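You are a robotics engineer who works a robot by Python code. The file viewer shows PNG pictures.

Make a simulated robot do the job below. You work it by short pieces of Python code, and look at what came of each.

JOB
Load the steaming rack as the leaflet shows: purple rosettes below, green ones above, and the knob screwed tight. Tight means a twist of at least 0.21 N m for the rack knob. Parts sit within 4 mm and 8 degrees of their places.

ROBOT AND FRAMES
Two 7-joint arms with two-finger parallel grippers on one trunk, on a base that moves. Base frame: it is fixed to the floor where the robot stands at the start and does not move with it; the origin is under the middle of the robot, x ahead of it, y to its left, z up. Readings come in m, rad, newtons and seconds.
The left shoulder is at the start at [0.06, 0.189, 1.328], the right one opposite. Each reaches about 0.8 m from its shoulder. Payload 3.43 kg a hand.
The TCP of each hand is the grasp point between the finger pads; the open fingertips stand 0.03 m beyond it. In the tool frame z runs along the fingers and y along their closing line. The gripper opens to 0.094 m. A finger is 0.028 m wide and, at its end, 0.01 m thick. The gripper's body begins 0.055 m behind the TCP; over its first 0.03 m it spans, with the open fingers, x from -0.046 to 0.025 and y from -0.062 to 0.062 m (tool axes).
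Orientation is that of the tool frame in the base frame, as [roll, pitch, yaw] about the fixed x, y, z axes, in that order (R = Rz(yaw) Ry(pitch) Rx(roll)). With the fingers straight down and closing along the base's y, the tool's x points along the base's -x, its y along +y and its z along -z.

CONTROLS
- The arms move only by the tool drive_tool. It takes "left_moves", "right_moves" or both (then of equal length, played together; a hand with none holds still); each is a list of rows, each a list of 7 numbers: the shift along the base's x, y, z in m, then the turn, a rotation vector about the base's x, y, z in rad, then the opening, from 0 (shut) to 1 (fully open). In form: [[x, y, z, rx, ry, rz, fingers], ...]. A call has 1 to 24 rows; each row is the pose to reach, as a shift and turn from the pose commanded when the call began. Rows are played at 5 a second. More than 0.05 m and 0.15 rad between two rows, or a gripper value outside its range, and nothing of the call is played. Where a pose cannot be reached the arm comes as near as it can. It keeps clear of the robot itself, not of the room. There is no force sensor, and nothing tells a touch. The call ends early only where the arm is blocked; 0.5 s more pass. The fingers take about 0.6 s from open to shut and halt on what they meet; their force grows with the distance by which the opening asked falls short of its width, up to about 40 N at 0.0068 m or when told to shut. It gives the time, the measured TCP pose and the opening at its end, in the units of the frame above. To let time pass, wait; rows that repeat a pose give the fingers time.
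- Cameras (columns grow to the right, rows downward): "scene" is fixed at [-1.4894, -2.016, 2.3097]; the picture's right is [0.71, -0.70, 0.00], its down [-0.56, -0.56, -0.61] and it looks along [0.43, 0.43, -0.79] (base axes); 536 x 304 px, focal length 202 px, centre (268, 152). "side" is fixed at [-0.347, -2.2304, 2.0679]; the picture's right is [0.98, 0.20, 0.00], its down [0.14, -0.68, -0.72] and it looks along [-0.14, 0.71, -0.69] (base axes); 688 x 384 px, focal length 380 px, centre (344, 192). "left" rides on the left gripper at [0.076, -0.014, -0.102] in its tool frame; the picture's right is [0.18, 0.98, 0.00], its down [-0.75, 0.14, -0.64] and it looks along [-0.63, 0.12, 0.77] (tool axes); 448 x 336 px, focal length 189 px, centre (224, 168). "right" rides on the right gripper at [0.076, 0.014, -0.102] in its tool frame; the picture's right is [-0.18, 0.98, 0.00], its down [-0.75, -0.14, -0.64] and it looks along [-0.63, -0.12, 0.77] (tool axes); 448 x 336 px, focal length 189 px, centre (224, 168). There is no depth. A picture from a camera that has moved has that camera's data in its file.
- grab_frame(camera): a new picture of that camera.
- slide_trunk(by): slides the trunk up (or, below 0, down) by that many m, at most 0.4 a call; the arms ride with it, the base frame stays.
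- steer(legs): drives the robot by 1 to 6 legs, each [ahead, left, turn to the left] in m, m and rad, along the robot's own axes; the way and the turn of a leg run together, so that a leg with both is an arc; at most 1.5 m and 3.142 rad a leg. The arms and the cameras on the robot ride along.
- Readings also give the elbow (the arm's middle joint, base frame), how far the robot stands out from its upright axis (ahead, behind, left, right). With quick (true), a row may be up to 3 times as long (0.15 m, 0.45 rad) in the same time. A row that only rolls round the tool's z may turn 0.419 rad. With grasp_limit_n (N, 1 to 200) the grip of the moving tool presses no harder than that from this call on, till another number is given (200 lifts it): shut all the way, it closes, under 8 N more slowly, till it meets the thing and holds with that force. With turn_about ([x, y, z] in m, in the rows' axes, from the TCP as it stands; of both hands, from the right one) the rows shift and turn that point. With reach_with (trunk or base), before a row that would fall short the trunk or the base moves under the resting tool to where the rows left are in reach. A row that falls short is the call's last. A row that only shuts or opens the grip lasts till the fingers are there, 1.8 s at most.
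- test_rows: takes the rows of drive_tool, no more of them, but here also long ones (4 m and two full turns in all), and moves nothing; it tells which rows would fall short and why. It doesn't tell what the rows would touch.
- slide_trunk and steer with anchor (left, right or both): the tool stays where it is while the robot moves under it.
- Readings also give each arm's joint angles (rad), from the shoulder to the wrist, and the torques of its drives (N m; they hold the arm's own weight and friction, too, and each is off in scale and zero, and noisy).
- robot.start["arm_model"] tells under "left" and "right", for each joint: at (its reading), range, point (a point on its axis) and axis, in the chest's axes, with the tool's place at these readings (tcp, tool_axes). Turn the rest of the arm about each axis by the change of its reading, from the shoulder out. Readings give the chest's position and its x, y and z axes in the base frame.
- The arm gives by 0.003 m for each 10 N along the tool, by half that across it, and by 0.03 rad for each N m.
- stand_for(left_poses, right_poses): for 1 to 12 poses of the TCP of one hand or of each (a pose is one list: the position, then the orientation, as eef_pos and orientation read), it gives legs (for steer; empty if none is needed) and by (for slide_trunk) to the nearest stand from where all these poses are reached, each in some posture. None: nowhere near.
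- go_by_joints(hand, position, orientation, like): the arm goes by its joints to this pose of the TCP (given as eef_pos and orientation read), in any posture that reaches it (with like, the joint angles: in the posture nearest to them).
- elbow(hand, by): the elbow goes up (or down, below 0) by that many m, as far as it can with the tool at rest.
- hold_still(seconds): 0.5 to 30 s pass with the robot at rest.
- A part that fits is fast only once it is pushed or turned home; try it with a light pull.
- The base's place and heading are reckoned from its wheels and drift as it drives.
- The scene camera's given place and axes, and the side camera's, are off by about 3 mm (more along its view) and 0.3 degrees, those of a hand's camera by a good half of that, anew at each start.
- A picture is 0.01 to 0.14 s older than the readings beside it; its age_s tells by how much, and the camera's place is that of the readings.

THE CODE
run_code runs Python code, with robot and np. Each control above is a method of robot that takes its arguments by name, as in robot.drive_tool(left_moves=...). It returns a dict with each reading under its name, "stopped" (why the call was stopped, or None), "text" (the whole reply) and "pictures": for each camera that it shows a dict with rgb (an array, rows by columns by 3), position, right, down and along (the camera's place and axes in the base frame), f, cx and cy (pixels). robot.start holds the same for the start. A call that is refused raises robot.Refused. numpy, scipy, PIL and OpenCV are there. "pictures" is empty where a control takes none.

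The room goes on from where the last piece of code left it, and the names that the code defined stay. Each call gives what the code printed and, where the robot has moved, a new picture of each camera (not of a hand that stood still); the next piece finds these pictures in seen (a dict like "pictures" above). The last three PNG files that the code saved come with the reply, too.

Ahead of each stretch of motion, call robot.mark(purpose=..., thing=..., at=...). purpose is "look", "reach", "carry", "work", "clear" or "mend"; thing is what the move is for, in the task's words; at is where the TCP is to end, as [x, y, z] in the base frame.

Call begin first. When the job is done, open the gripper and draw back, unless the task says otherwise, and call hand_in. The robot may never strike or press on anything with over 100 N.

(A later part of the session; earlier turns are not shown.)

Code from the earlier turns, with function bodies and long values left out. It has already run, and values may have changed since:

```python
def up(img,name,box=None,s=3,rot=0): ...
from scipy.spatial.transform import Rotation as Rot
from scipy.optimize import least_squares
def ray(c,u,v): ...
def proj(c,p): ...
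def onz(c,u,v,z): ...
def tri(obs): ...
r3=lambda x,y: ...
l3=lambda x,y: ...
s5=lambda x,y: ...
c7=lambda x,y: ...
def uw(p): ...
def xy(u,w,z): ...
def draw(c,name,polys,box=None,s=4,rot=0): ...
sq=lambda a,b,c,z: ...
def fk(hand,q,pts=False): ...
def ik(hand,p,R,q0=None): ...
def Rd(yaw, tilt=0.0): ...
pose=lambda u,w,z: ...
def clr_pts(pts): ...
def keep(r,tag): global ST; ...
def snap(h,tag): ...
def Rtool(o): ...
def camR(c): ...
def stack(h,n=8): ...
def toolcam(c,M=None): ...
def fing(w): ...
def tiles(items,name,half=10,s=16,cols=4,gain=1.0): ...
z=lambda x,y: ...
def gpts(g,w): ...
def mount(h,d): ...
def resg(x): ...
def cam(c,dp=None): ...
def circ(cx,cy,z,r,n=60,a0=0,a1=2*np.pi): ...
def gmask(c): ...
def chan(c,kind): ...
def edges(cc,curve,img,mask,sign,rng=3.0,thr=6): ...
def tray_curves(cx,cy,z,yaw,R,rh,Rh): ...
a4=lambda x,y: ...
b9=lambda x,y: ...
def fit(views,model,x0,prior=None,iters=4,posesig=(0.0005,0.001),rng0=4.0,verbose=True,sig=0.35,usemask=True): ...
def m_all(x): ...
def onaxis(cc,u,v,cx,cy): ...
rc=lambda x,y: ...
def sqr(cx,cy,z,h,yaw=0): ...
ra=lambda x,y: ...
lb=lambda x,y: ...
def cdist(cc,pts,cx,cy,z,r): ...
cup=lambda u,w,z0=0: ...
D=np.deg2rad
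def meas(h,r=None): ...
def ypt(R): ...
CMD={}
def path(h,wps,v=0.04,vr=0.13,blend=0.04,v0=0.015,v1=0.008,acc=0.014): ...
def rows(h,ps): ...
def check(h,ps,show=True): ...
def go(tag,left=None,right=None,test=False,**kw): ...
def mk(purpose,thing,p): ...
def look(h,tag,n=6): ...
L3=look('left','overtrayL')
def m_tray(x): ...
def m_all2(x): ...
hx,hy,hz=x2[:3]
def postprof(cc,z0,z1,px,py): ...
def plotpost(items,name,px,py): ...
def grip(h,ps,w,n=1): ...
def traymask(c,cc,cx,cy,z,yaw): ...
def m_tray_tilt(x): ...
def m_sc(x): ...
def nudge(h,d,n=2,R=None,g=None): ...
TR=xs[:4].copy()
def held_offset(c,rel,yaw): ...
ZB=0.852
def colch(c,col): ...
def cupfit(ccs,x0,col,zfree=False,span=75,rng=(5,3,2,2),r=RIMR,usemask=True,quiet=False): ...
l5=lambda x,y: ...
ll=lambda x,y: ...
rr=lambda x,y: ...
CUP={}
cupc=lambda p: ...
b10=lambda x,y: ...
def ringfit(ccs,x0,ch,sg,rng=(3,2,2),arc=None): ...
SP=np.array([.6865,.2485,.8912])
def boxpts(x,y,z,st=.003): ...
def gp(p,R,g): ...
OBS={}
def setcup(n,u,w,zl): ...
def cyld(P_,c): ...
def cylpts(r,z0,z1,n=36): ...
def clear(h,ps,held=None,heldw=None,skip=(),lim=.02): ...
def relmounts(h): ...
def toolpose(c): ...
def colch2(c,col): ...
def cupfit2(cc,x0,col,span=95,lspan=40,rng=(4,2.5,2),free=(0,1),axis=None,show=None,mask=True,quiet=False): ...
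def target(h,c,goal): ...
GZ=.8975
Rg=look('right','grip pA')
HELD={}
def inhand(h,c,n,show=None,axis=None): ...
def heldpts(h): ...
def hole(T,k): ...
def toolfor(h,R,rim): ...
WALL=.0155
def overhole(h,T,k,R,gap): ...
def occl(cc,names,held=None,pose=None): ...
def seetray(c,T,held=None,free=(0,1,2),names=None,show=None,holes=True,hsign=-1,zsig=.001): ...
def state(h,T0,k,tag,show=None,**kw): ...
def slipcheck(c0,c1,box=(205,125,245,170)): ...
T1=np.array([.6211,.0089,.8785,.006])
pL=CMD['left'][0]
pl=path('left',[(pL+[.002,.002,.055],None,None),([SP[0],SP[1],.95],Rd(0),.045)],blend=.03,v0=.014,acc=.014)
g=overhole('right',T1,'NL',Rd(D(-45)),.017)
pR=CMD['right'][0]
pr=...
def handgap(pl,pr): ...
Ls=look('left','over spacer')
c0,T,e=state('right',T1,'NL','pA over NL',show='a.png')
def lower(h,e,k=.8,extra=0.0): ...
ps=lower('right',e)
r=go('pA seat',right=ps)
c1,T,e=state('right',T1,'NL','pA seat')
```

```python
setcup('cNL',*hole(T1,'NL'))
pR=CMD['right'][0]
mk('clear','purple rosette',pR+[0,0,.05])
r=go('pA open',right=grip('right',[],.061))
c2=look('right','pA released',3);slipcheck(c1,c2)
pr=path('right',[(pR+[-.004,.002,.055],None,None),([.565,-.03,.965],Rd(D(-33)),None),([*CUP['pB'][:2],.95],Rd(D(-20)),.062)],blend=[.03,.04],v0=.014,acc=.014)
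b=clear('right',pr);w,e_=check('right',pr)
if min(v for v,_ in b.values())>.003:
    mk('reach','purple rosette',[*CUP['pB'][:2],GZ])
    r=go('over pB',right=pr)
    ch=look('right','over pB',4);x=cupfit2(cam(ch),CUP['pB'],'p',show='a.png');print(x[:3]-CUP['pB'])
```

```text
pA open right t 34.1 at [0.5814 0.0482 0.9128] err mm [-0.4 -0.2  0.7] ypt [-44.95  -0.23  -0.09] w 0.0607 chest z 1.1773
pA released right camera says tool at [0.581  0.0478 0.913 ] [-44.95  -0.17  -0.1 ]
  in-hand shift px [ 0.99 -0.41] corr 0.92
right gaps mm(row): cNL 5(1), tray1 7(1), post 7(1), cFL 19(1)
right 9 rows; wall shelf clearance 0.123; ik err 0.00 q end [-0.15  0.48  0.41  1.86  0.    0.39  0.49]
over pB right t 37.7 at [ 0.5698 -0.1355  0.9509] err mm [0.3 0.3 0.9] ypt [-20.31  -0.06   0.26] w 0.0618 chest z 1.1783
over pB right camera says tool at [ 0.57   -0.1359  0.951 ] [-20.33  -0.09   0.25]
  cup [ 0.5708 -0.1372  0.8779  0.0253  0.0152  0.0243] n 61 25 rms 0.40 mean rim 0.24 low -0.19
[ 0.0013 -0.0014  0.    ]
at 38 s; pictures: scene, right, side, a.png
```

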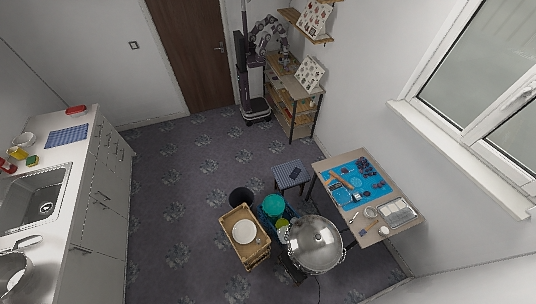

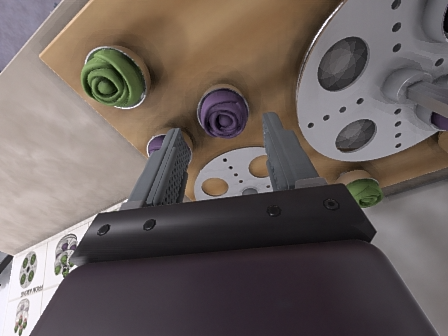

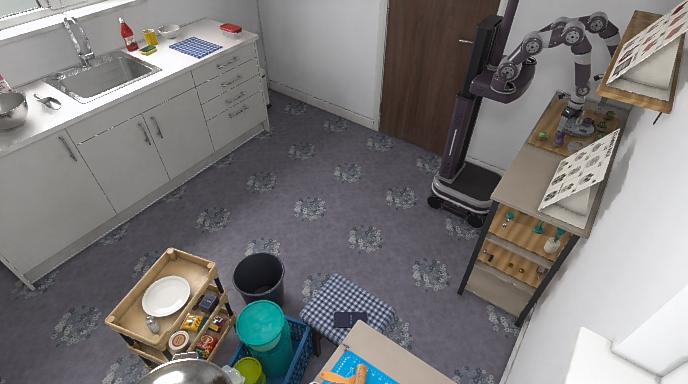

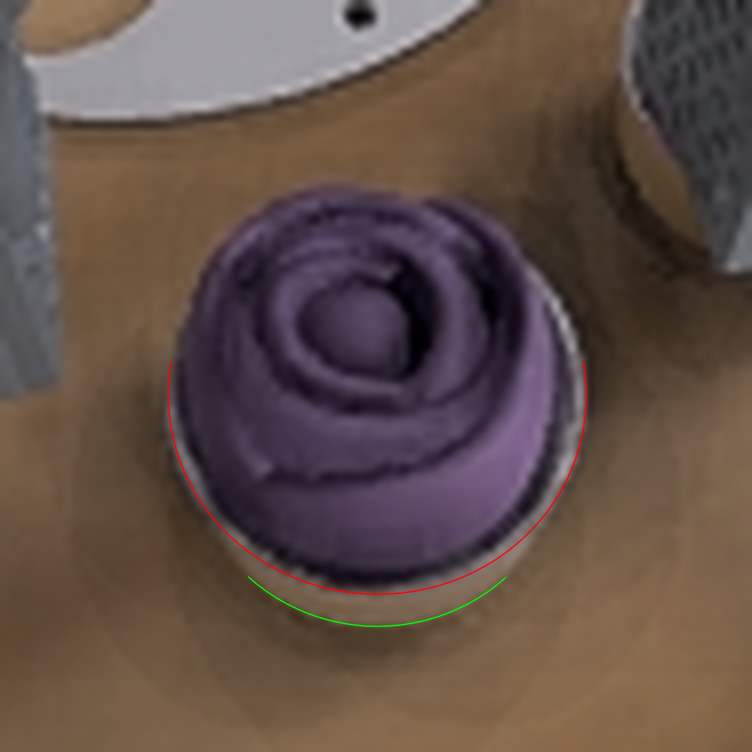

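```python
def pick(h,c,n,x,R=None,dz=0.0,other=None):
    CUP[n]=np.array(x[:3]);Rt=CMD[h][1] if R is None else R
    # the wall's middle lies 24 mm along the fingers from the TCP
    goal=np.array([x[0],x[1],GZ-.024+dz])-Rt[:,2]*.024
    ps=path(h,[(target(h,c,goal),R,None)],v0=.014,v1=.006,acc=.008)
    b=clear(h,ps)
    assert min(v for v,_ in b.values())>.002
    r=go('grip '+n,**{h:grip(h,ps,0)},grasp_limit_n=12)
    cg=look(h,'grip '+n,4);assert .046<r[h+'_gripper_width']<.052
    del OBS[n];return cg
def carry(h,T,k,R,via=(),lift=.058,gap=.017,test=False,blend=None,other=None):
    p0=CMD[h][0];g=overhole(h,T,k,R,gap);top=g+[0,0,.02]
    first=p0+[0,0,lift];dv=(top-first)[:2];first[:2]+=dv/np.linalg.norm(dv)*.003
    wps=[(first,None,None)]+list(via)+[(top,R,None),(g,None,None)]
    ps=path(h,wps,blend=blend or [.03]+[.04]*len(via)+[.025],v0=.012,v1=.006,acc=.012)
    b=clear(h,ps,heldpts(h),.049);w,e_=check(h,ps)
    if test: return ps
    assert min(v for n,(v,_) in b.items() if n!='held-board')>.003 and w>.062 and e_<.05
    mk('carry',('purple' if HELD[h]['name'][0]=='p' else 'green')+' rosette',overhole(h,T,k,R,0))
    return go(HELD[h]['name']+' over '+k,**{h:ps},**(other or {}))
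up(ch['rgb'],'c.png',box=(0,215,110,336),s=8,rot=180)
cg=pick('right',ch,'pB',x);inhand('right',cg,'pB')
r=carry('right',T1,'FR',Rd(D(-20)))
c0,T,e=state('right',T1,'FR','pB over FR',show='a.png');slipcheck(cg,c0)
```

```text
right gaps mm(row): pC 4(4), pB 5(4), board 15(4)
grip pB right t 40.9 at [ 0.5704 -0.1368  0.8978] err mm [0.1 0.3 1.3] ypt [-19.91   0.11  -0.03] w 0.0484 chest z 1.1783
grip pB right camera says tool at [ 0.5708 -0.1364  0.8977] [-19.9    0.14  -0.02]
  cup [ 0.5713 -0.1373  0.8779  0.0253  0.0152  0.0243] n 56 25 rms 0.42 mean rim 0.05 low 0.11
right rim in tool frame mm [-0.6779 -0.6721 19.7493]
right gaps mm(row): held-board 2(1), held-tray1 6(8), pC 9(1), cFL 16(8), board 17(1), held-hub1 17(8), post 19(6)
right 8 rows; wall shelf clearance 0.094; ik err 0.00 q end [-0.35  0.83  0.27  1.38  0.    0.66  0.69]
pB over FR right t 43.5 at [ 0.6588 -0.0272  0.9306] err mm [-0.9  1.5 -0.1] ypt [-20.02  -0.11   0.03] w 0.0484 chest z 1.1783
pB over FR right camera says tool at [ 0.6588 -0.0279  0.9313] [-20.02  -0.1    0.  ]
  tray [ 0.622   0.0058  0.8794 -0.0178] shift mm [ 0.9 -3.1  0.9]
  cup - seat mm [-0.9  4.9 16.6]
  in-hand shift px [0.56 0.35] corr 0.93
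at 44 s; pictures: scene, right, left, side, c.png, a.png
```

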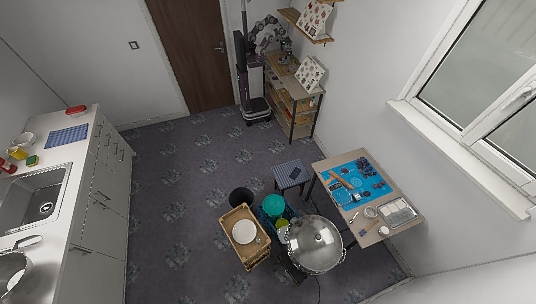

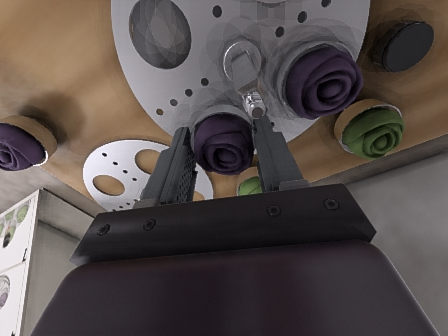

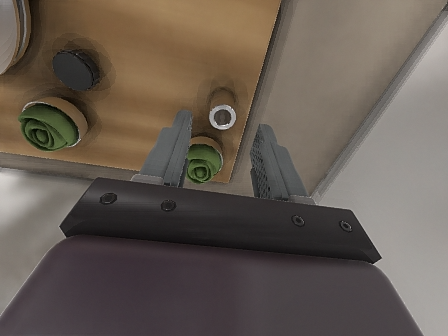

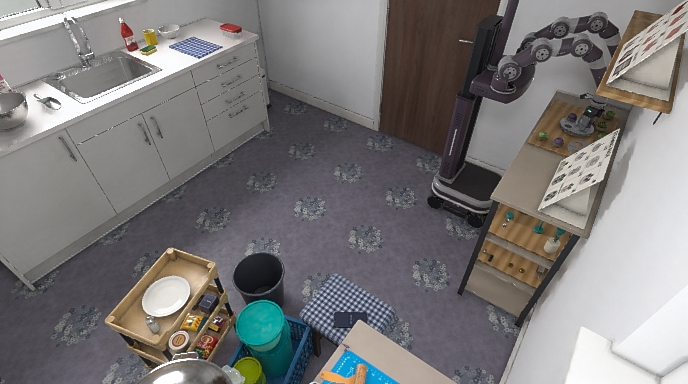

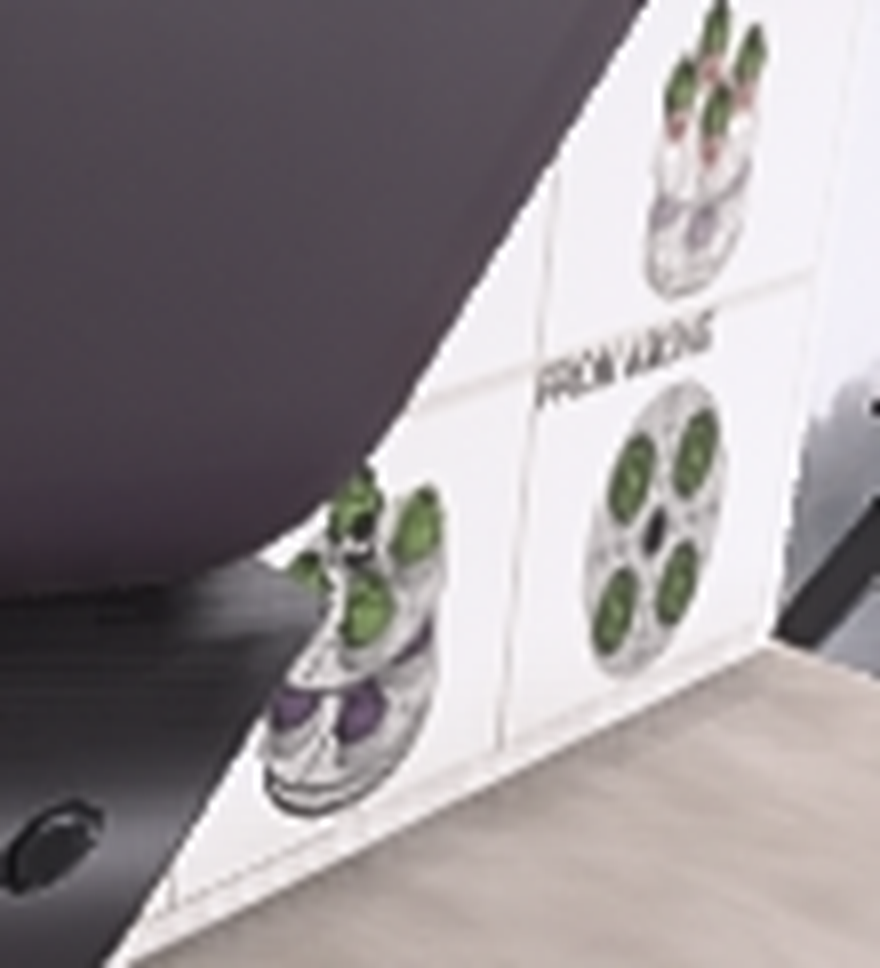

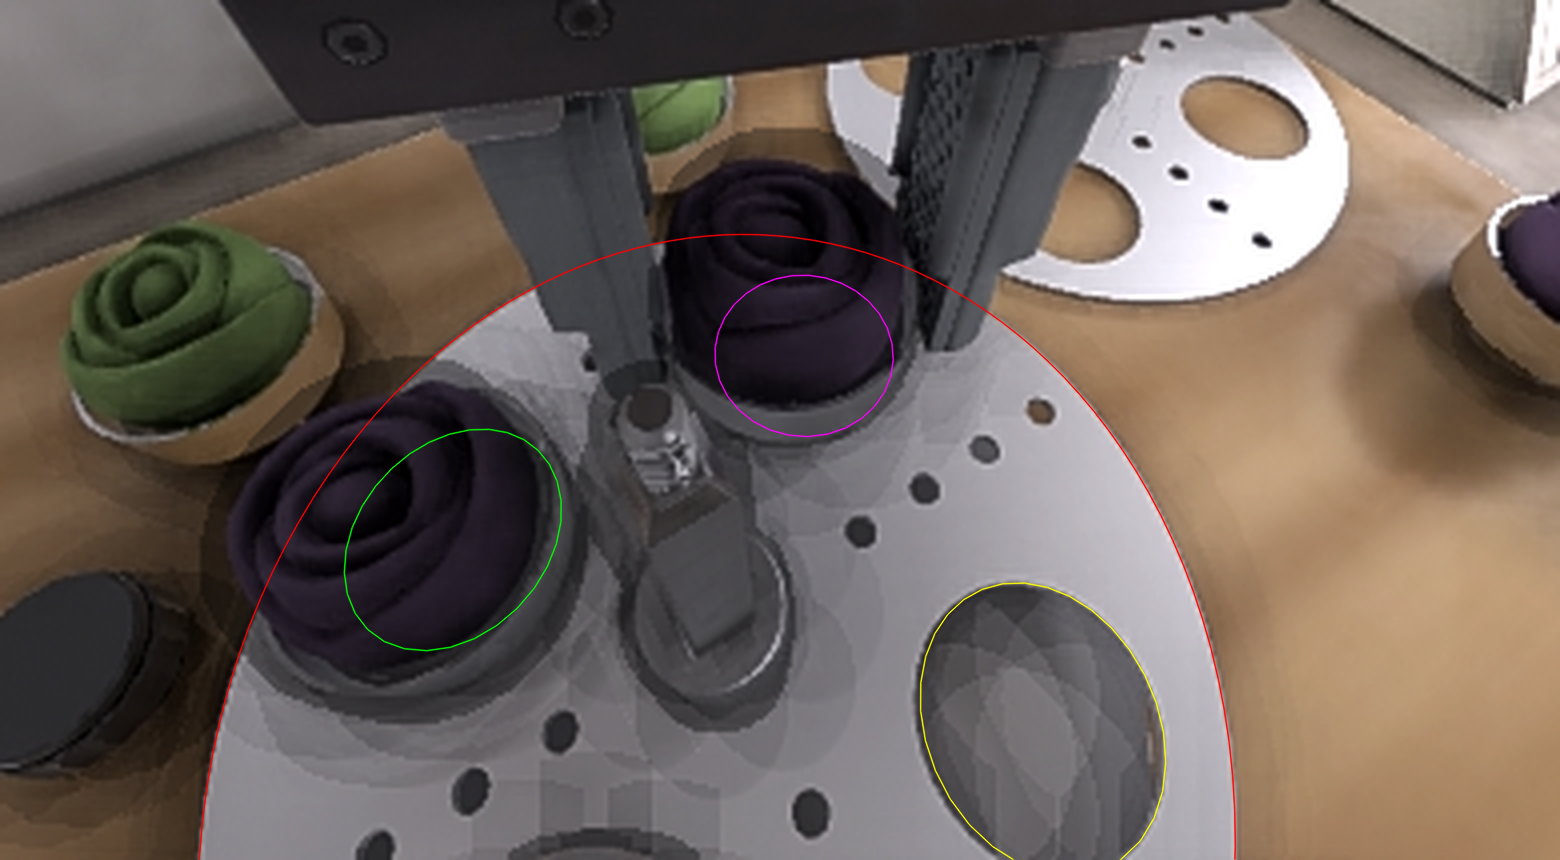

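```python
SR=np.array([.0305,.0455,.0605,.0755])
def tray_full(x,SR_=None,rs=.0024):
    R=Rot.from_rotvec([x[4],x[5],0]).as_matrix()@Rot.from_euler('z',x[3]).as_matrix();o=np.array(x[:3])
    cs=tray_curves(0,0,0,0,.0848,.0199,.0547)
    for k in range(4):
        for r_ in (SR if SR_ is None else SR_): cs.append((circ(r_*np.cos(k*np.pi/2),r_*np.sin(k*np.pi/2),0,rs,10),-1))
    return [(cu@R.T+o,s,'b') for cu,s in cs]
# size of the small-hole pattern from the free tray seen earlier
xx,_=fit([L3],lambda x:tray_full(np.r_[x[:4],0,0],x[4:8],x[8]),np.r_[hx,hy,hz,.004,SR,.0024],posesig=(1e-6,1e-6),rng0=3)
SR=xx[4:8].copy();RS=xx[8]
def holeT(T,k):
    R=Rot.from_rotvec([T[4],T[5],0]).as_matrix()@Rot.from_euler('z',T[3]).as_matrix();a=D(dict(FL=45,NL=135,NR=-135,FR=-45)[k])
    return np.array(T[:3])+R@[.0548*np.cos(a),.0548*np.sin(a),0]
def seetray2(c,T,held=None,names=None,show=None,zsig=.0012,sgn=None):
    cc=cam(c);T=np.r_[T,0,0][:6]
    names=names if names is not None else [n for n in OBS if n not in ('board','tray1','tray2','trayU') and (np.hypot(OBS[n][0][0]-T[0],OBS[n][0][1]-T[1])<.08 and OBS[n][-1][4]>T[2]+.005)]
    c['extra']=occl(cc,names,held,toolpose(c))
    m=lambda x:tray_full(x,rs=RS)
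    x,d=fit([c],m,np.array(T,float),posesig=(1e-6,1e-6),prior=lambda x:[(x[2]-T[2])/zsig,(x[3]-T[3])/.03,x[4]/.02,x[5]/.02],verbose=False,rng0=3.5,iters=5)
    print('  tray',x[:3],'yaw,tilts deg',np.rad2deg(x[3:]).round(2),'shift mm',((x-T)[:3]*1e3).round(1))
    if show:
        d=dict(cc);d['rgb']=np.where(c['extra'][...,None],c['rgb']*.75,c['rgb']*1.15).clip(0,255).astype(np.uint8)
        draw(d,show,[cu for cu,_,_ in m(x)],box=(30,0,420,215),s=4,rot=180)
    return x
T=seetray2(c0,T,heldpts('right'),show='a.png')
p,R=toolpose(c0);rim=p+R@HELD['right']['rim'];e=rim-holeT(T,'FR')-[0,0,WALL];print(e*1e3)
seetray2(ch,T1,show='b.png');
print('right tray seen from here');fit([c0],lambda x:tray_full(np.r_[x,0,0],rs=RS),TR.copy(),posesig=(1e-6,1e-6),prior=lambda x:[(x[2]-TR[2])/.001],rng0=3);print(TR)
```

```text
x [0.5661 0.1878 0.8541 0.0043 0.0301 0.045  0.0601 0.0752 0.0027]
sd [0.0001 0.     0.0001 0.001  0.0001 0.0001 0.0001 0.0001 0.    ]
n 328 rms px 0.1277548580945008
pose corr (mm, mrad)
 [[ 0.  0.  0.  0. -0.  0.]]
  tray [0.6214 0.0075 0.8796] yaw,tilts deg [ 0.14 -2.05 -0.2 ] shift mm [-0.6  1.8  0.2]
[-1.0362  2.328  14.8865]
  tray [0.6229 0.0076 0.88  ] yaw,tilts deg [ 0.14 -1.78 -0.22] shift mm [ 1.8 -1.3  1.5]
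right tray seen from here
x [ 0.708  -0.1725  0.8561 -0.0058]
sd [0.0001 0.0004 0.0004 0.0033]
n 117 rms px 0.146889030564045
pose corr (mm, mrad)
 [[ 0. -0. -0.  0.  0.  0.]]
[ 0.7082 -0.1718  0.8547 -0.002 ]
at 44 s; pictures: a.png, b.png
```

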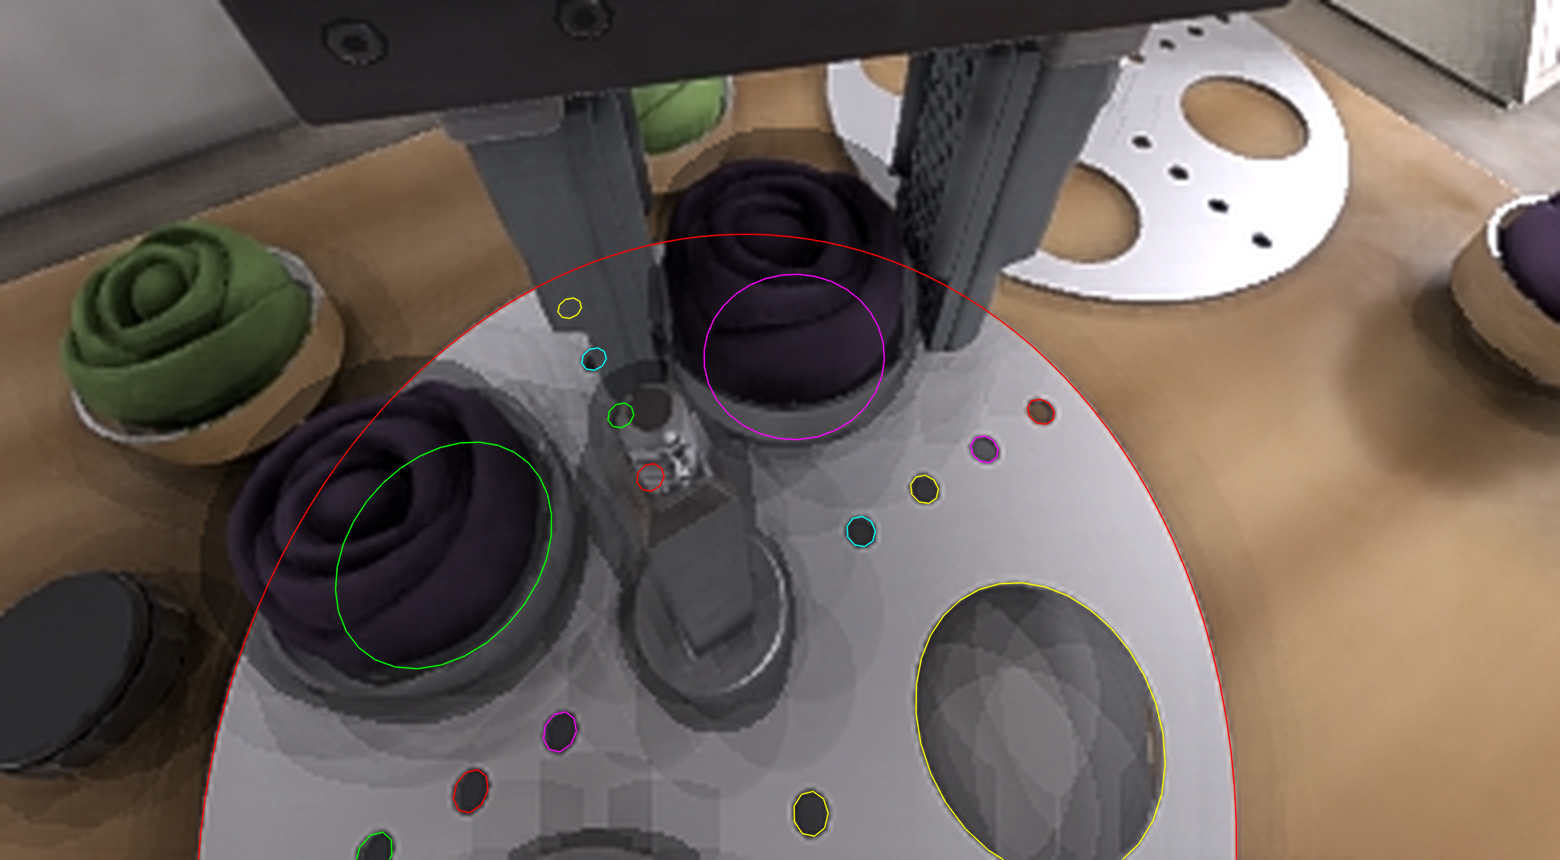

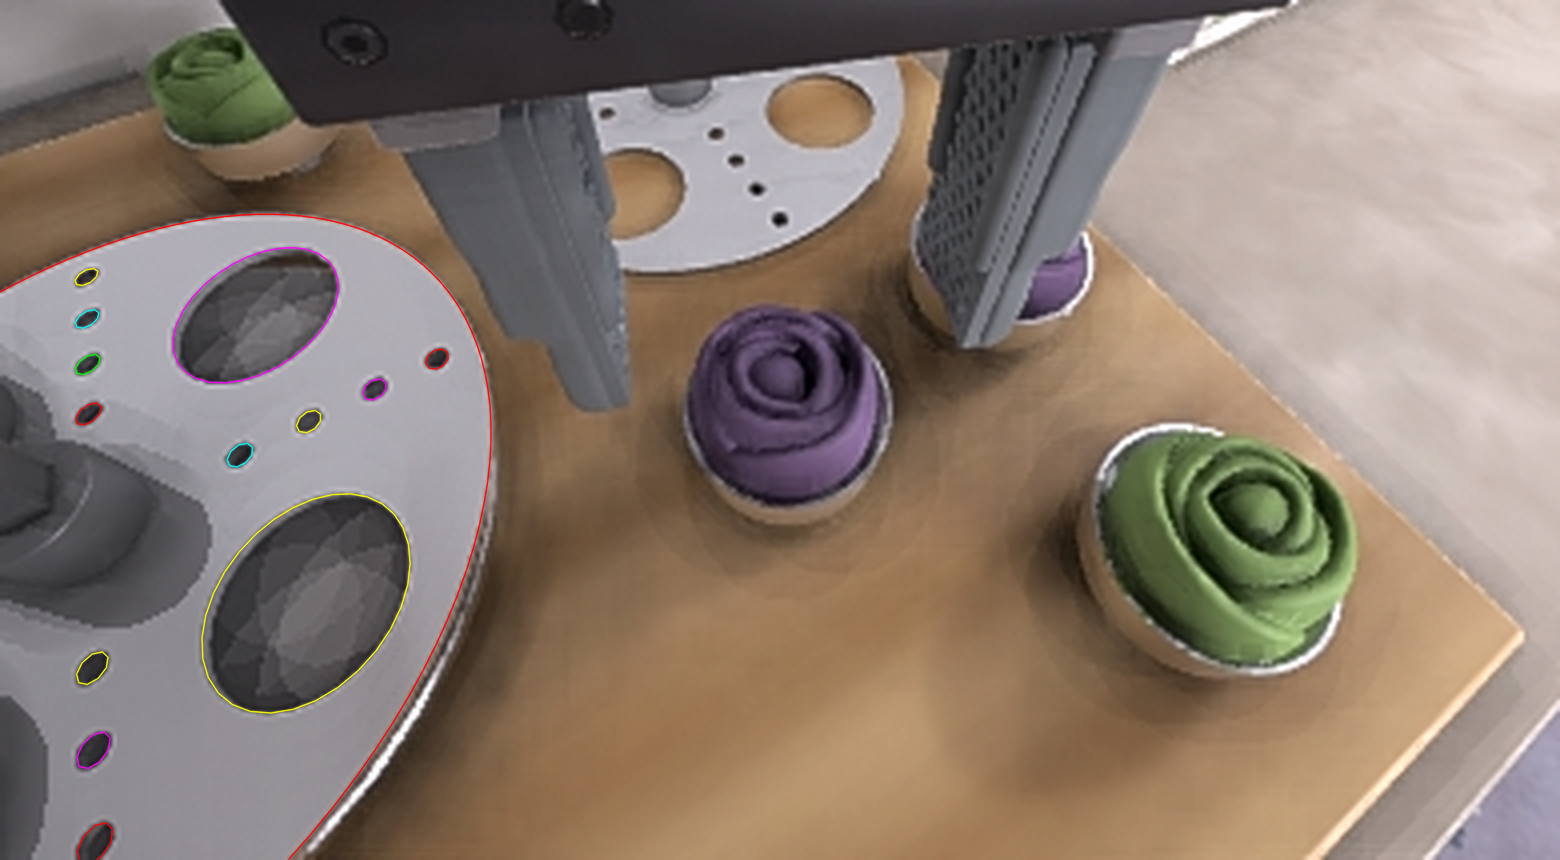

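```python
def state(h,T0,k,tag,show=None,**kw):
    c=look(h,tag,4);T=seetray2(c,T0,heldpts(h),show=show,**kw)
    p,R=toolpose(c);rim=p+R@HELD[h]['rim'];e=rim-holeT(T,k)-[0,0,WALL];print('  cup - seat mm',(e*1e3).round(1))
    return c,T,e
def lower(h,c,e,extra=0.0,fr=(.1,.25,.5,.8,1.0)):
    p,R,g=CMD[h];pm=toolpose(c)[0];err=pm-p
    goal=pm-e-np.array([.4,.4,.8])*err-[0,0,extra]
    return [(np.r_[goal[:2],p[2]+(goal[2]-p[2])*f],R,g) for f in fr]
HELD['right']['rim'][1]=-.0003
p,R=toolpose(c0);e=p+R@HELD['right']['rim']-holeT(T,'FR')-[0,0,WALL]
ps=lower('right',c0,e,.0005);clear('right',ps,None,.049)
r=go('pB seat',right=ps)
c1,T,e=state('right',T,'FR','pB seat');slipcheck(c0,c1)
```

```text
right gaps mm(row): tray1 7(5), cFL 12(5)
pB seat right t 44.9 at [ 0.6591 -0.0306  0.9151] err mm [-1.   0.3 -0.4] ypt [-20.02  -0.23   0.03] w 0.0484 chest z 1.1787
pB seat right camera says tool at [ 0.6595 -0.0307  0.9156] [-19.92  -0.2    0.  ]
  tray [0.6218 0.0068 0.8791] yaw,tilts deg [ 0.2  -0.74 -0.18] shift mm [ 0.4 -0.8 -0.5]
  cup - seat mm [-0.7  0.7  0.7]
  in-hand shift px [-0.17 -0.08] corr 0.98
at 45 s; pictures: scene, right, left, side
```

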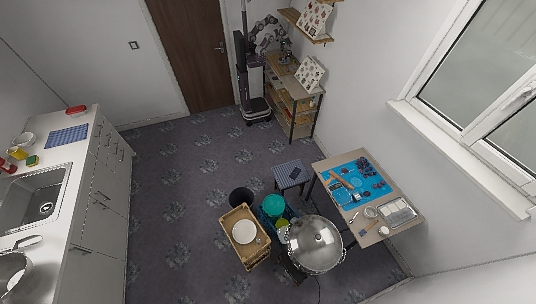

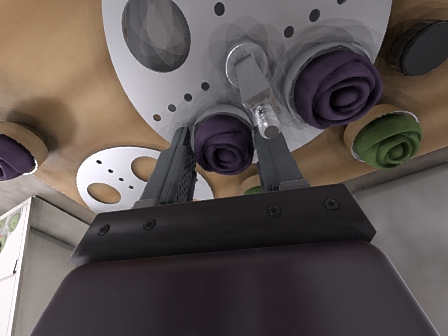

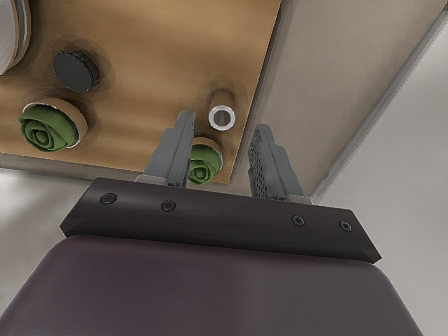

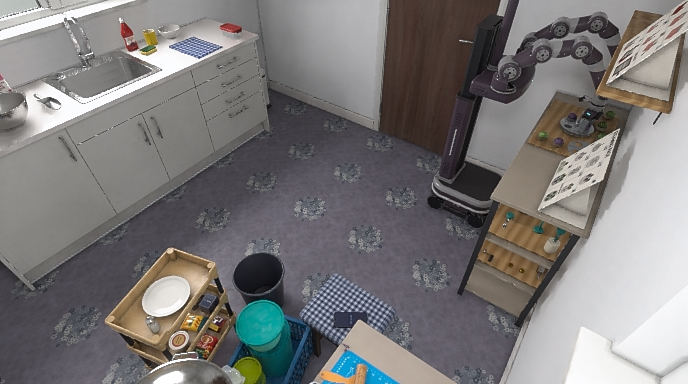

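```python
def leave(h,goal,R,via=(),lift=.055,w=.062,d=(0,0),purpose='reach',thing='',at=None,tag='',other=None,test=False,blend=None):
    """open, rise and go over the next thing in one run"""
    p0,R0,g0=CMD[h];CMD[h]=[p0,R0,.061/.094]
    ps=path(h,[(p0+[d[0],d[1],lift],None,None)]+list(via)+[(goal,R,w)],blend=blend or [.03]+[.04]*len(via),v0=.014,acc=.014)
    b=clear(h,ps);CMD[h]=[p0,R0,g0];wc,e_=check(h,ps)
    if test: return ps
    assert min(v for v,_ in b.values())>.002 and wc>.062 and e_<.05
    mk('clear',('purple' if HELD[h]['name'][0]=='p' else 'green')+' rosette',p0+[0,0,lift])
    go('open',**{h:grip(h,[],.061)})
    assert ST[h+'_gripper_width']>.056
    mk(purpose,thing,goal if at is None else at)
    return go(tag,**{h:ps},**(other or {}))
setcup('cFR',*hole(T1,'FR'))
r=leave('right',[.5790,-.2122,.95],Rd(D(15)),d=(.001,-.003),thing='purple rosette',at=[*CUP['pC'][:2],GZ],tag='over pC')
ch=look('right','over pC',4);x=cupfit2(cam(ch),CUP['pC'],'p',show='a.png');print(x[:3]-CUP['pC'])
```

```text
right gaps mm(row): cFR 4(1), cFL 7(1), tray1 10(1)
right 9 rows; wall shelf clearance 0.088; ik err 0.00 q end [ 0.06  0.48  0.44  1.82  0.    0.41 -0.33]
open right t 45.4 at [ 0.6589 -0.0306  0.9152] err mm [-1.2  0.3 -0.3] ypt [-20.02  -0.23  -0.03] w 0.0611 chest z 1.1787
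over pC right t 47.5 at [ 0.5785 -0.2135  0.9509] err mm [-0.5 -1.3  0.9] ypt [14.64 -0.17  0.21] w 0.0611 chest z 1.1774
over pC right camera says tool at [ 0.5783 -0.2122  0.9509] [14.71 -0.17  0.25]
  cup [ 0.5794 -0.2113  0.8779  0.0253  0.0152  0.0243] n 61 25 rms 0.41 mean rim 0.19 low -0.24
[ 0.0009 -0.0001  0.    ]
at 48 s; pictures: scene, right, side, a.png
```

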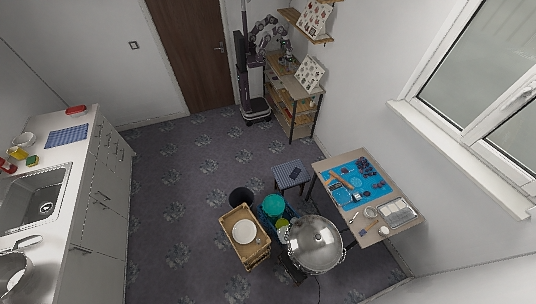

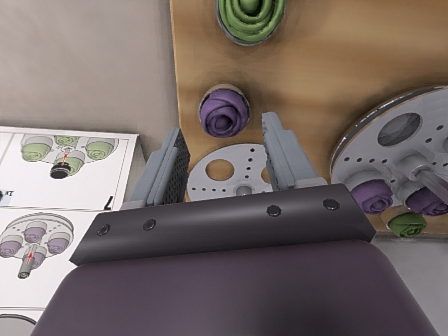

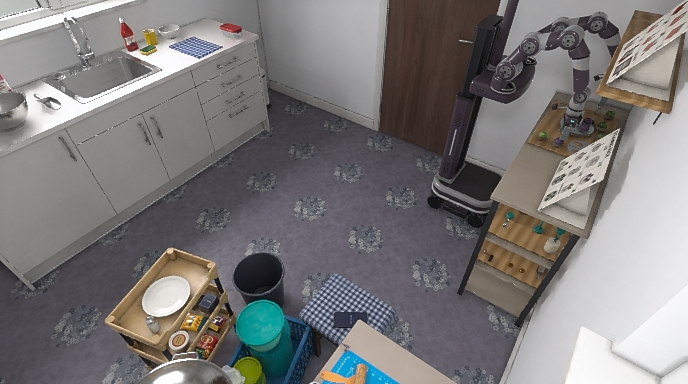

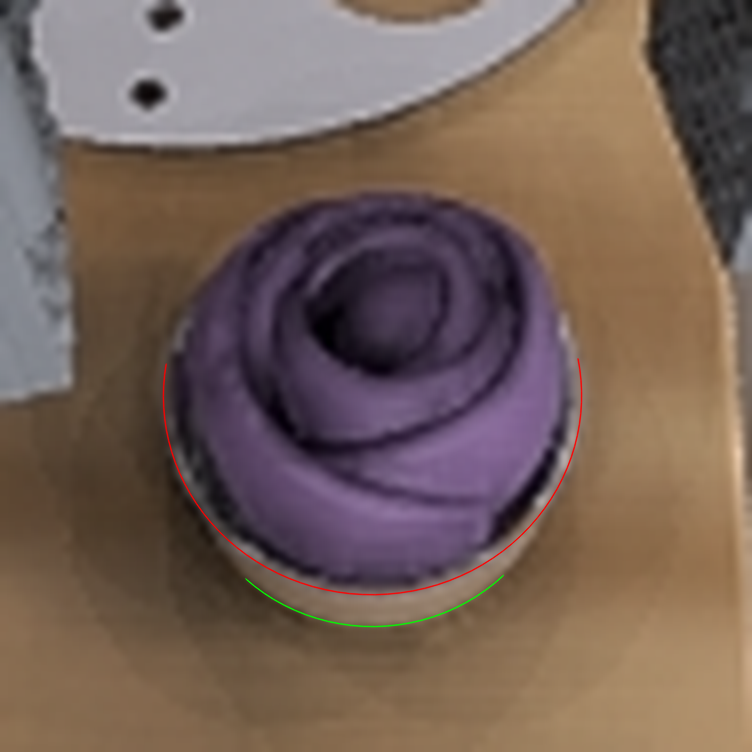

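```python
up(ch['rgb'],'c.png',box=(0,120,145,336),s=6,rot=180)
T=seetray2(ch,T1)
cg=pick('right',ch,'pC',x);inhand('right',cg,'pC');HELD['right']['rim'][1]=-.0003
r=carry('right',T1,'NR',Rd(D(45)))
c0,T,e=state('right',T1,'NR','pC over NR',show='a.png');slipcheck(cg,c0)
```

```text
tray [0.6227 0.0086 0.8789] yaw,tilts deg [ 0.3   0.14 -0.12] shift mm [ 1.6 -0.3  0.4]
right gaps mm(row): pC 6(3), board 15(4)
grip pC right t 50.1 at [ 0.5803 -0.2118  0.8965] err mm [ 0.1 -0.5 -0.1] ypt [15.21 -0.46  0.03] w 0.0483 chest z 1.1811
grip pC right camera says tool at [ 0.5802 -0.2115  0.8966] [15.2  -0.43 -0.01]
  cup [ 0.5804 -0.212   0.8779  0.0253  0.0152  0.0243] n 56 25 rms 0.47 mean rim 0.10 low 0.15
right rim in tool frame mm [-0.2329 -0.4897 18.7196]
right gaps mm(row): held-board 3(1), held-tray1 6(9), post 15(9), board 17(1), held-hub1 18(9)
right 9 rows; wall shelf clearance 0.115; ik err 0.00 q end [-0.42  0.62  0.41  1.66  0.    0.45 -0.37]
pC over NR right t 52.2 at [ 0.5827 -0.0299  0.9296] err mm [ 0.5  0.2 -0.1] ypt [45.02 -0.4   0.15] w 0.0483 chest z 1.1811
pC over NR right camera says tool at [ 0.5821 -0.0294  0.9292] [45.   -0.37  0.2 ]
  tray [0.6219 0.0087 0.8795] yaw,tilts deg [ 0.07  0.52 -0.75] shift mm [ 0.8 -0.2  1. ]
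  cup - seat mm [-0.9  0.7 16.4]
  in-hand shift px [-0.05  0.16] corr 0.93
at 52 s; pictures: scene, right, side, c.png, a.png
```

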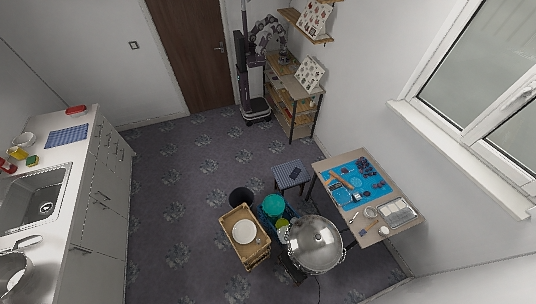

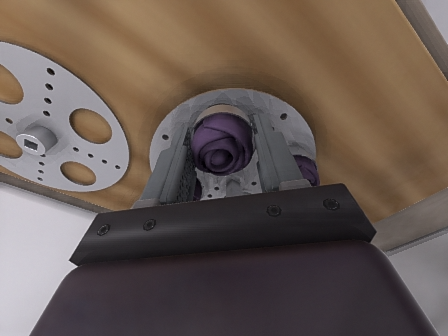

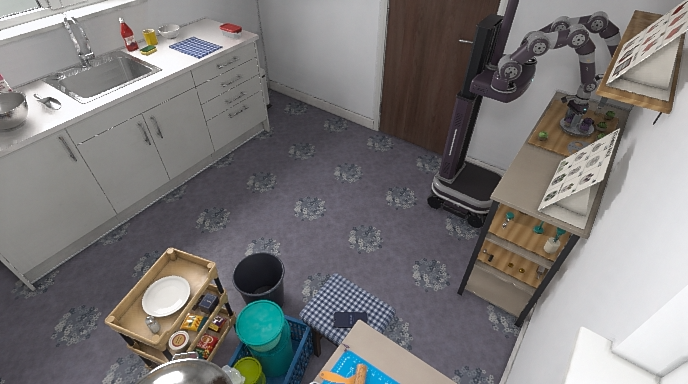

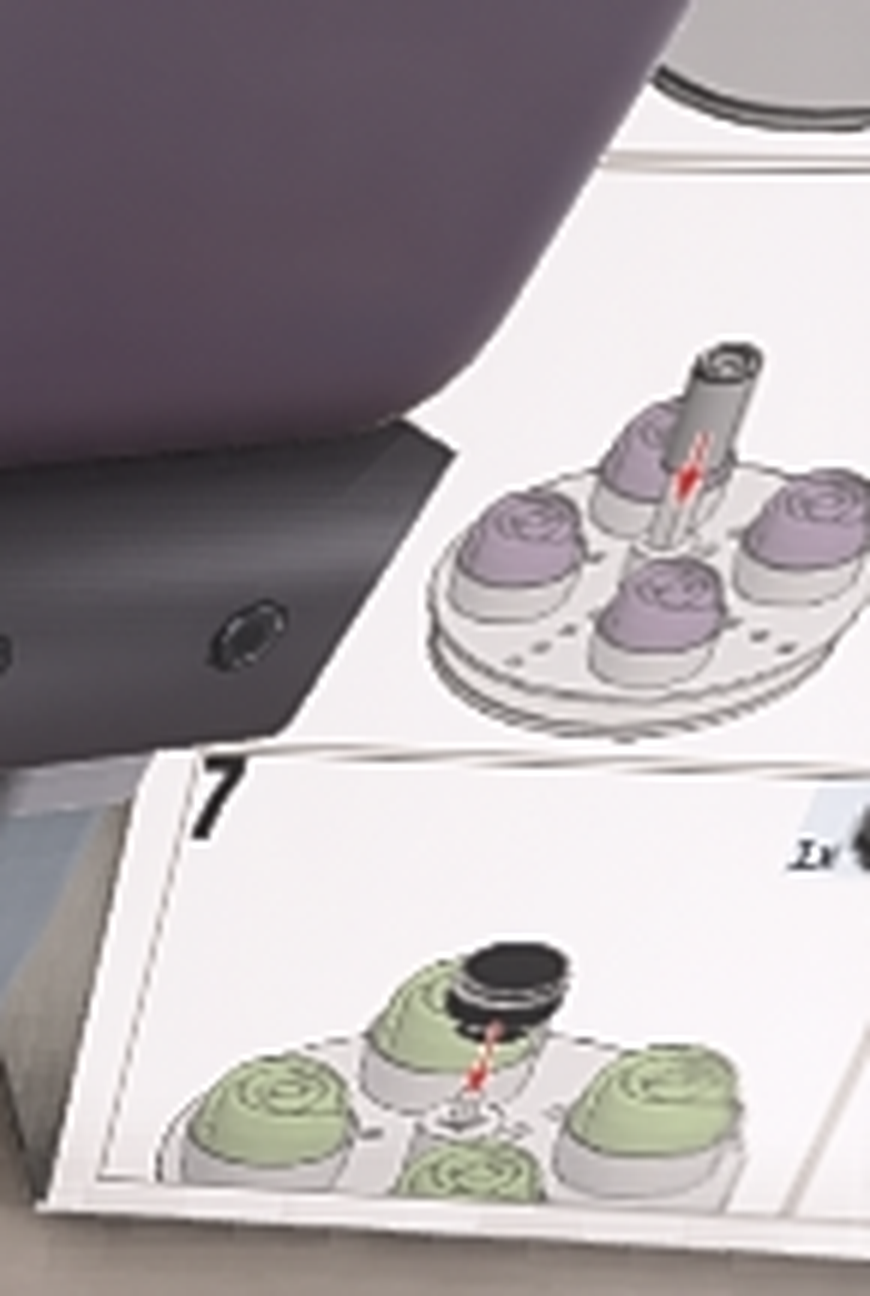

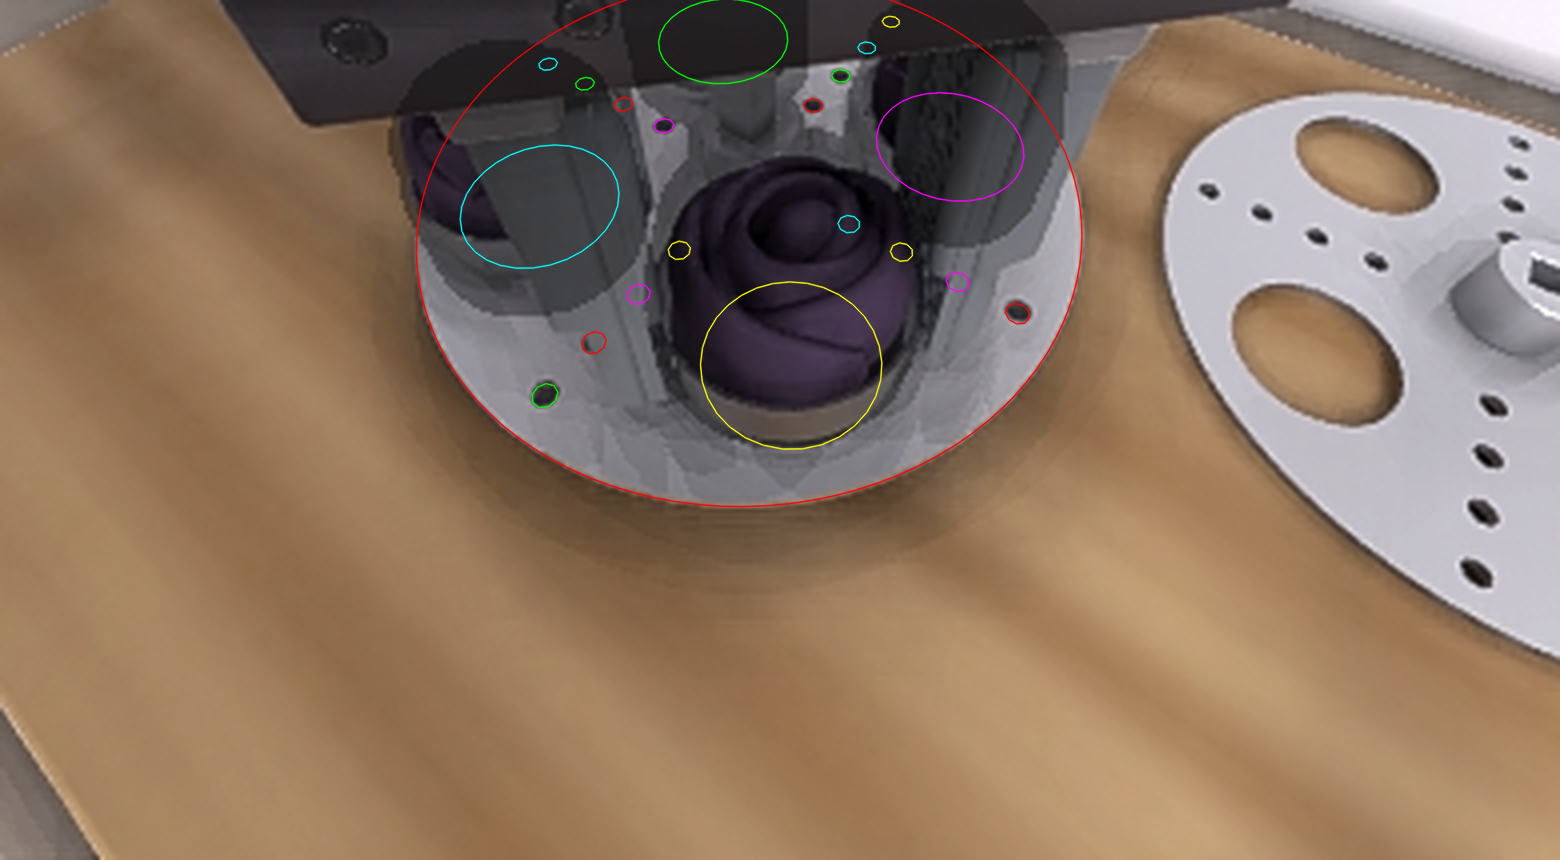

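```python
ps=lower('right',c0,e,.0003,fr=(.2,.48,.78,1.0));clear('right',ps,None,.049)
r=go('pC seat',right=ps)
c1,T,e=state('right',T,'NR','pC seat');slipcheck(c0,c1)
Ls=look('left','over spacer',5);cs_=cam(Ls)
def ringfit1(cc,x0,ch,sg,free,rng=(3,2,2),n=48,a0=0,a1=2*np.pi,mask=None,thr=4):
    x=np.array(x0,float);free=list(free)
    for rg in rng:
        e=edges(cc,circ(*x,n,a0,a1),chan(cc,ch),mask,sg,rng=rg,thr=thr)
        def f(y):
            z=x.copy();z[free]=y;return ((proj(cc,circ(*z,n,a0,a1)[e[:,0].astype(int)])-e[:,1:3])*e[:,3:5]).sum(1)
        s=least_squares(f,x[free],x_scale=1e-3,loss='soft_l1',f_scale=.3);x[free]=s.x
    print('  ring',x,len(s.fun),'rms %.2f'%np.sqrt(np.mean(s.fun**2)));return x
so=ringfit1(cs_,[*SP,.012],'b',1,(0,1,3));si=ringfit1(cs_,[*so[:3],.0076],'b',-1,(0,1,3),rng=(2,1.5))
print(toolpose(Ls)[0],CMD['left'][0],Ls['w'])
draw(cs_,'a.png',[circ(*so),circ(*si),circ(so[0],so[1],ZB,.012)],box=(195,75,250,140),s=14,rot=180)
```

```text
right gaps mm(row): tray1 4(4), post 5(4)
pC seat right t 53.3 at [ 0.5815 -0.0295  0.913 ] err mm [-1.6  0.8  0.1] ypt [44.96 -0.29  0.26] w 0.0483 chest z 1.1819
pC seat right camera says tool at [ 0.5811 -0.0302  0.913 ] [44.93 -0.3   0.3 ]
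  tray [0.6208 0.0082 0.8789] yaw,tilts deg [-0.49  1.52 -1.08] shift mm [-1.2 -0.5 -0.6]
  cup - seat mm [-0.4 -0.   1.6]
  in-hand shift px [ 0.09 -0.24] corr 0.99
over spacer left camera says tool at [0.6868 0.2485 0.9491] [ 0.02 -0.31  0.  ]
  ring [0.6863 0.2478 0.8912 0.012 ] 48 rms 0.20
  ring [0.6863 0.2477 0.8912 0.0077] 48 rms 0.18
[0.6868 0.2485 0.9491] [0.6865 0.2485 0.95  ] 0.0458
at 53 s; pictures: scene, right, side, a.png
```

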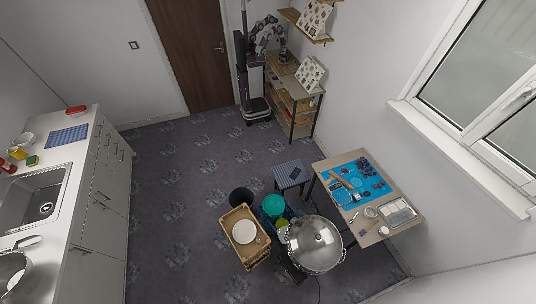

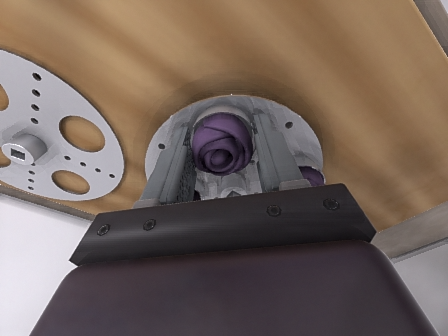

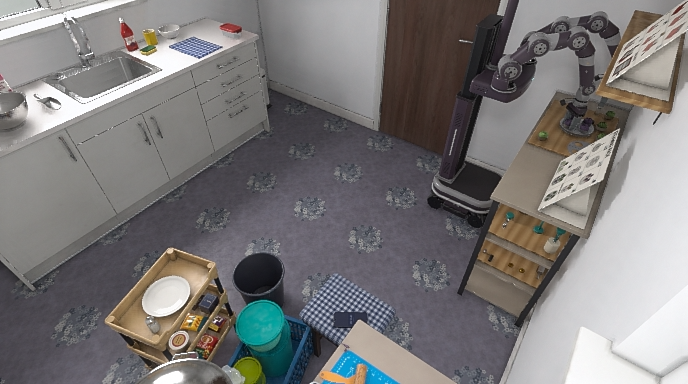

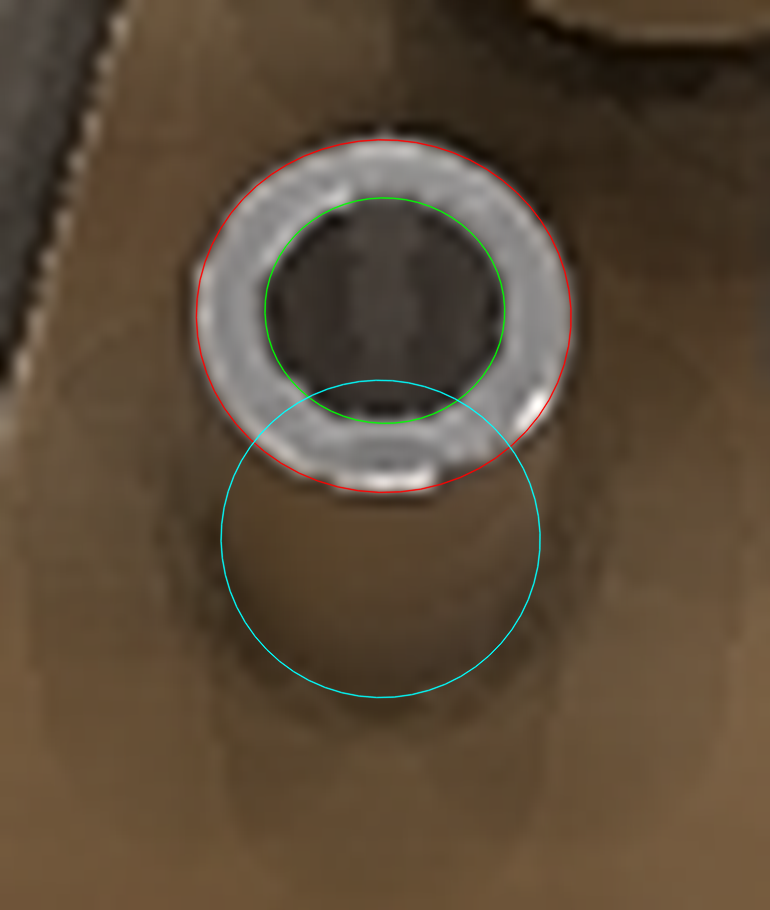

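```python
setcup('cNR',*hole(T1,'NR'))
SP=np.array([.6863,.2478,.8912]);OBS['spacer']=[(SP[0],SP[1],.012,.85,.892)]
pl=path('left',[(target('left',Ls,[SP[0],SP[1],.9072]),None,.036)],v0=.012,v1=.006,acc=.006);clear('left',pl)
pr=leave('right',[TR[0],TR[1],.945],Rd(0),via=[([.61,-.10,.968],Rd(D(28)),None)],d=(-.003,-.004),w=.045,test=True)
handgap(pl,pr)
r=leave('right',[TR[0],TR[1],.945],Rd(0),via=[([.61,-.10,.968],Rd(D(28)),None)],d=(-.003,-.004),w=.045,thing='spacer and upper tray',at=[TR[0],TR[1],.894],tag='over trayR',other=dict(left=grip('left',pl,0),grasp_limit_n=25))
Lg=look('left','grip spacer',5);Rt_=look('right','over trayR',5)
xt,_=fit([Rt_],lambda x:tray_full(np.r_[x,0,0],rs=RS),TR.copy(),posesig=(1e-6,1e-6),rng0=3)
up(Lg['rgb']*1.3,'a.png',box=(170,90,280,200),s=9,rot=180)
```

```text
left gaps mm(row): spacer 6(4)
right gaps mm(row): cNR 5(1), post 5(1), tray1 8(1), cNL 19(1), cFR 19(1)
right 10 rows; wall shelf clearance 0.078; ik err 0.00 q end [-0.04  0.87  0.24  1.28  0.    0.75  0.03]
hand to hand [0.148, 0.15, 0.162, 0.181, 0.2, 0.221, 0.242, 0.262, 0.275, 0.28]
right gaps mm(row): cNR 5(1), post 5(1), tray1 8(1), cNL 19(1), cFR 19(1)
right 10 rows; wall shelf clearance 0.078; ik err 0.00 q end [-0.04  0.87  0.24  1.28  0.    0.75  0.03]
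open right t 53.9 at [ 0.5824 -0.0311  0.912 ] err mm [-0.7 -0.8 -0.9] ypt [44.9  -0.29  0.26] w 0.0613 chest z 1.1819
over trayR left t 56.4 at [0.6863 0.2482 0.9084] err mm [0.3 0.4 0.3] ypt [-0.08 -0.29 -0.15] w 0.0227 chest z 1.1826
over trayR right t 56.4 at [ 0.7069 -0.1697  0.9461] err mm [-1.3  2.   1.1] ypt [ 0.09 -0.34  0.09] w 0.0454 chest z 1.1826
grip spacer left camera says tool at [0.686  0.2484 0.9078] [-0.06 -0.27 -0.08]
over trayR right camera says tool at [ 0.7072 -0.1696  0.9471] [ 0.08 -0.33  0.06]
x [ 0.7089 -0.1712  0.8559 -0.0047]
sd [0.     0.     0.0001 0.001 ]
n 326 rms px 0.15531442150335256
pose corr (mm, mrad)
 [[ 0. -0.  0.  0.  0. -0.]]
at 56 s; pictures: scene, right, left, side, a.png
```

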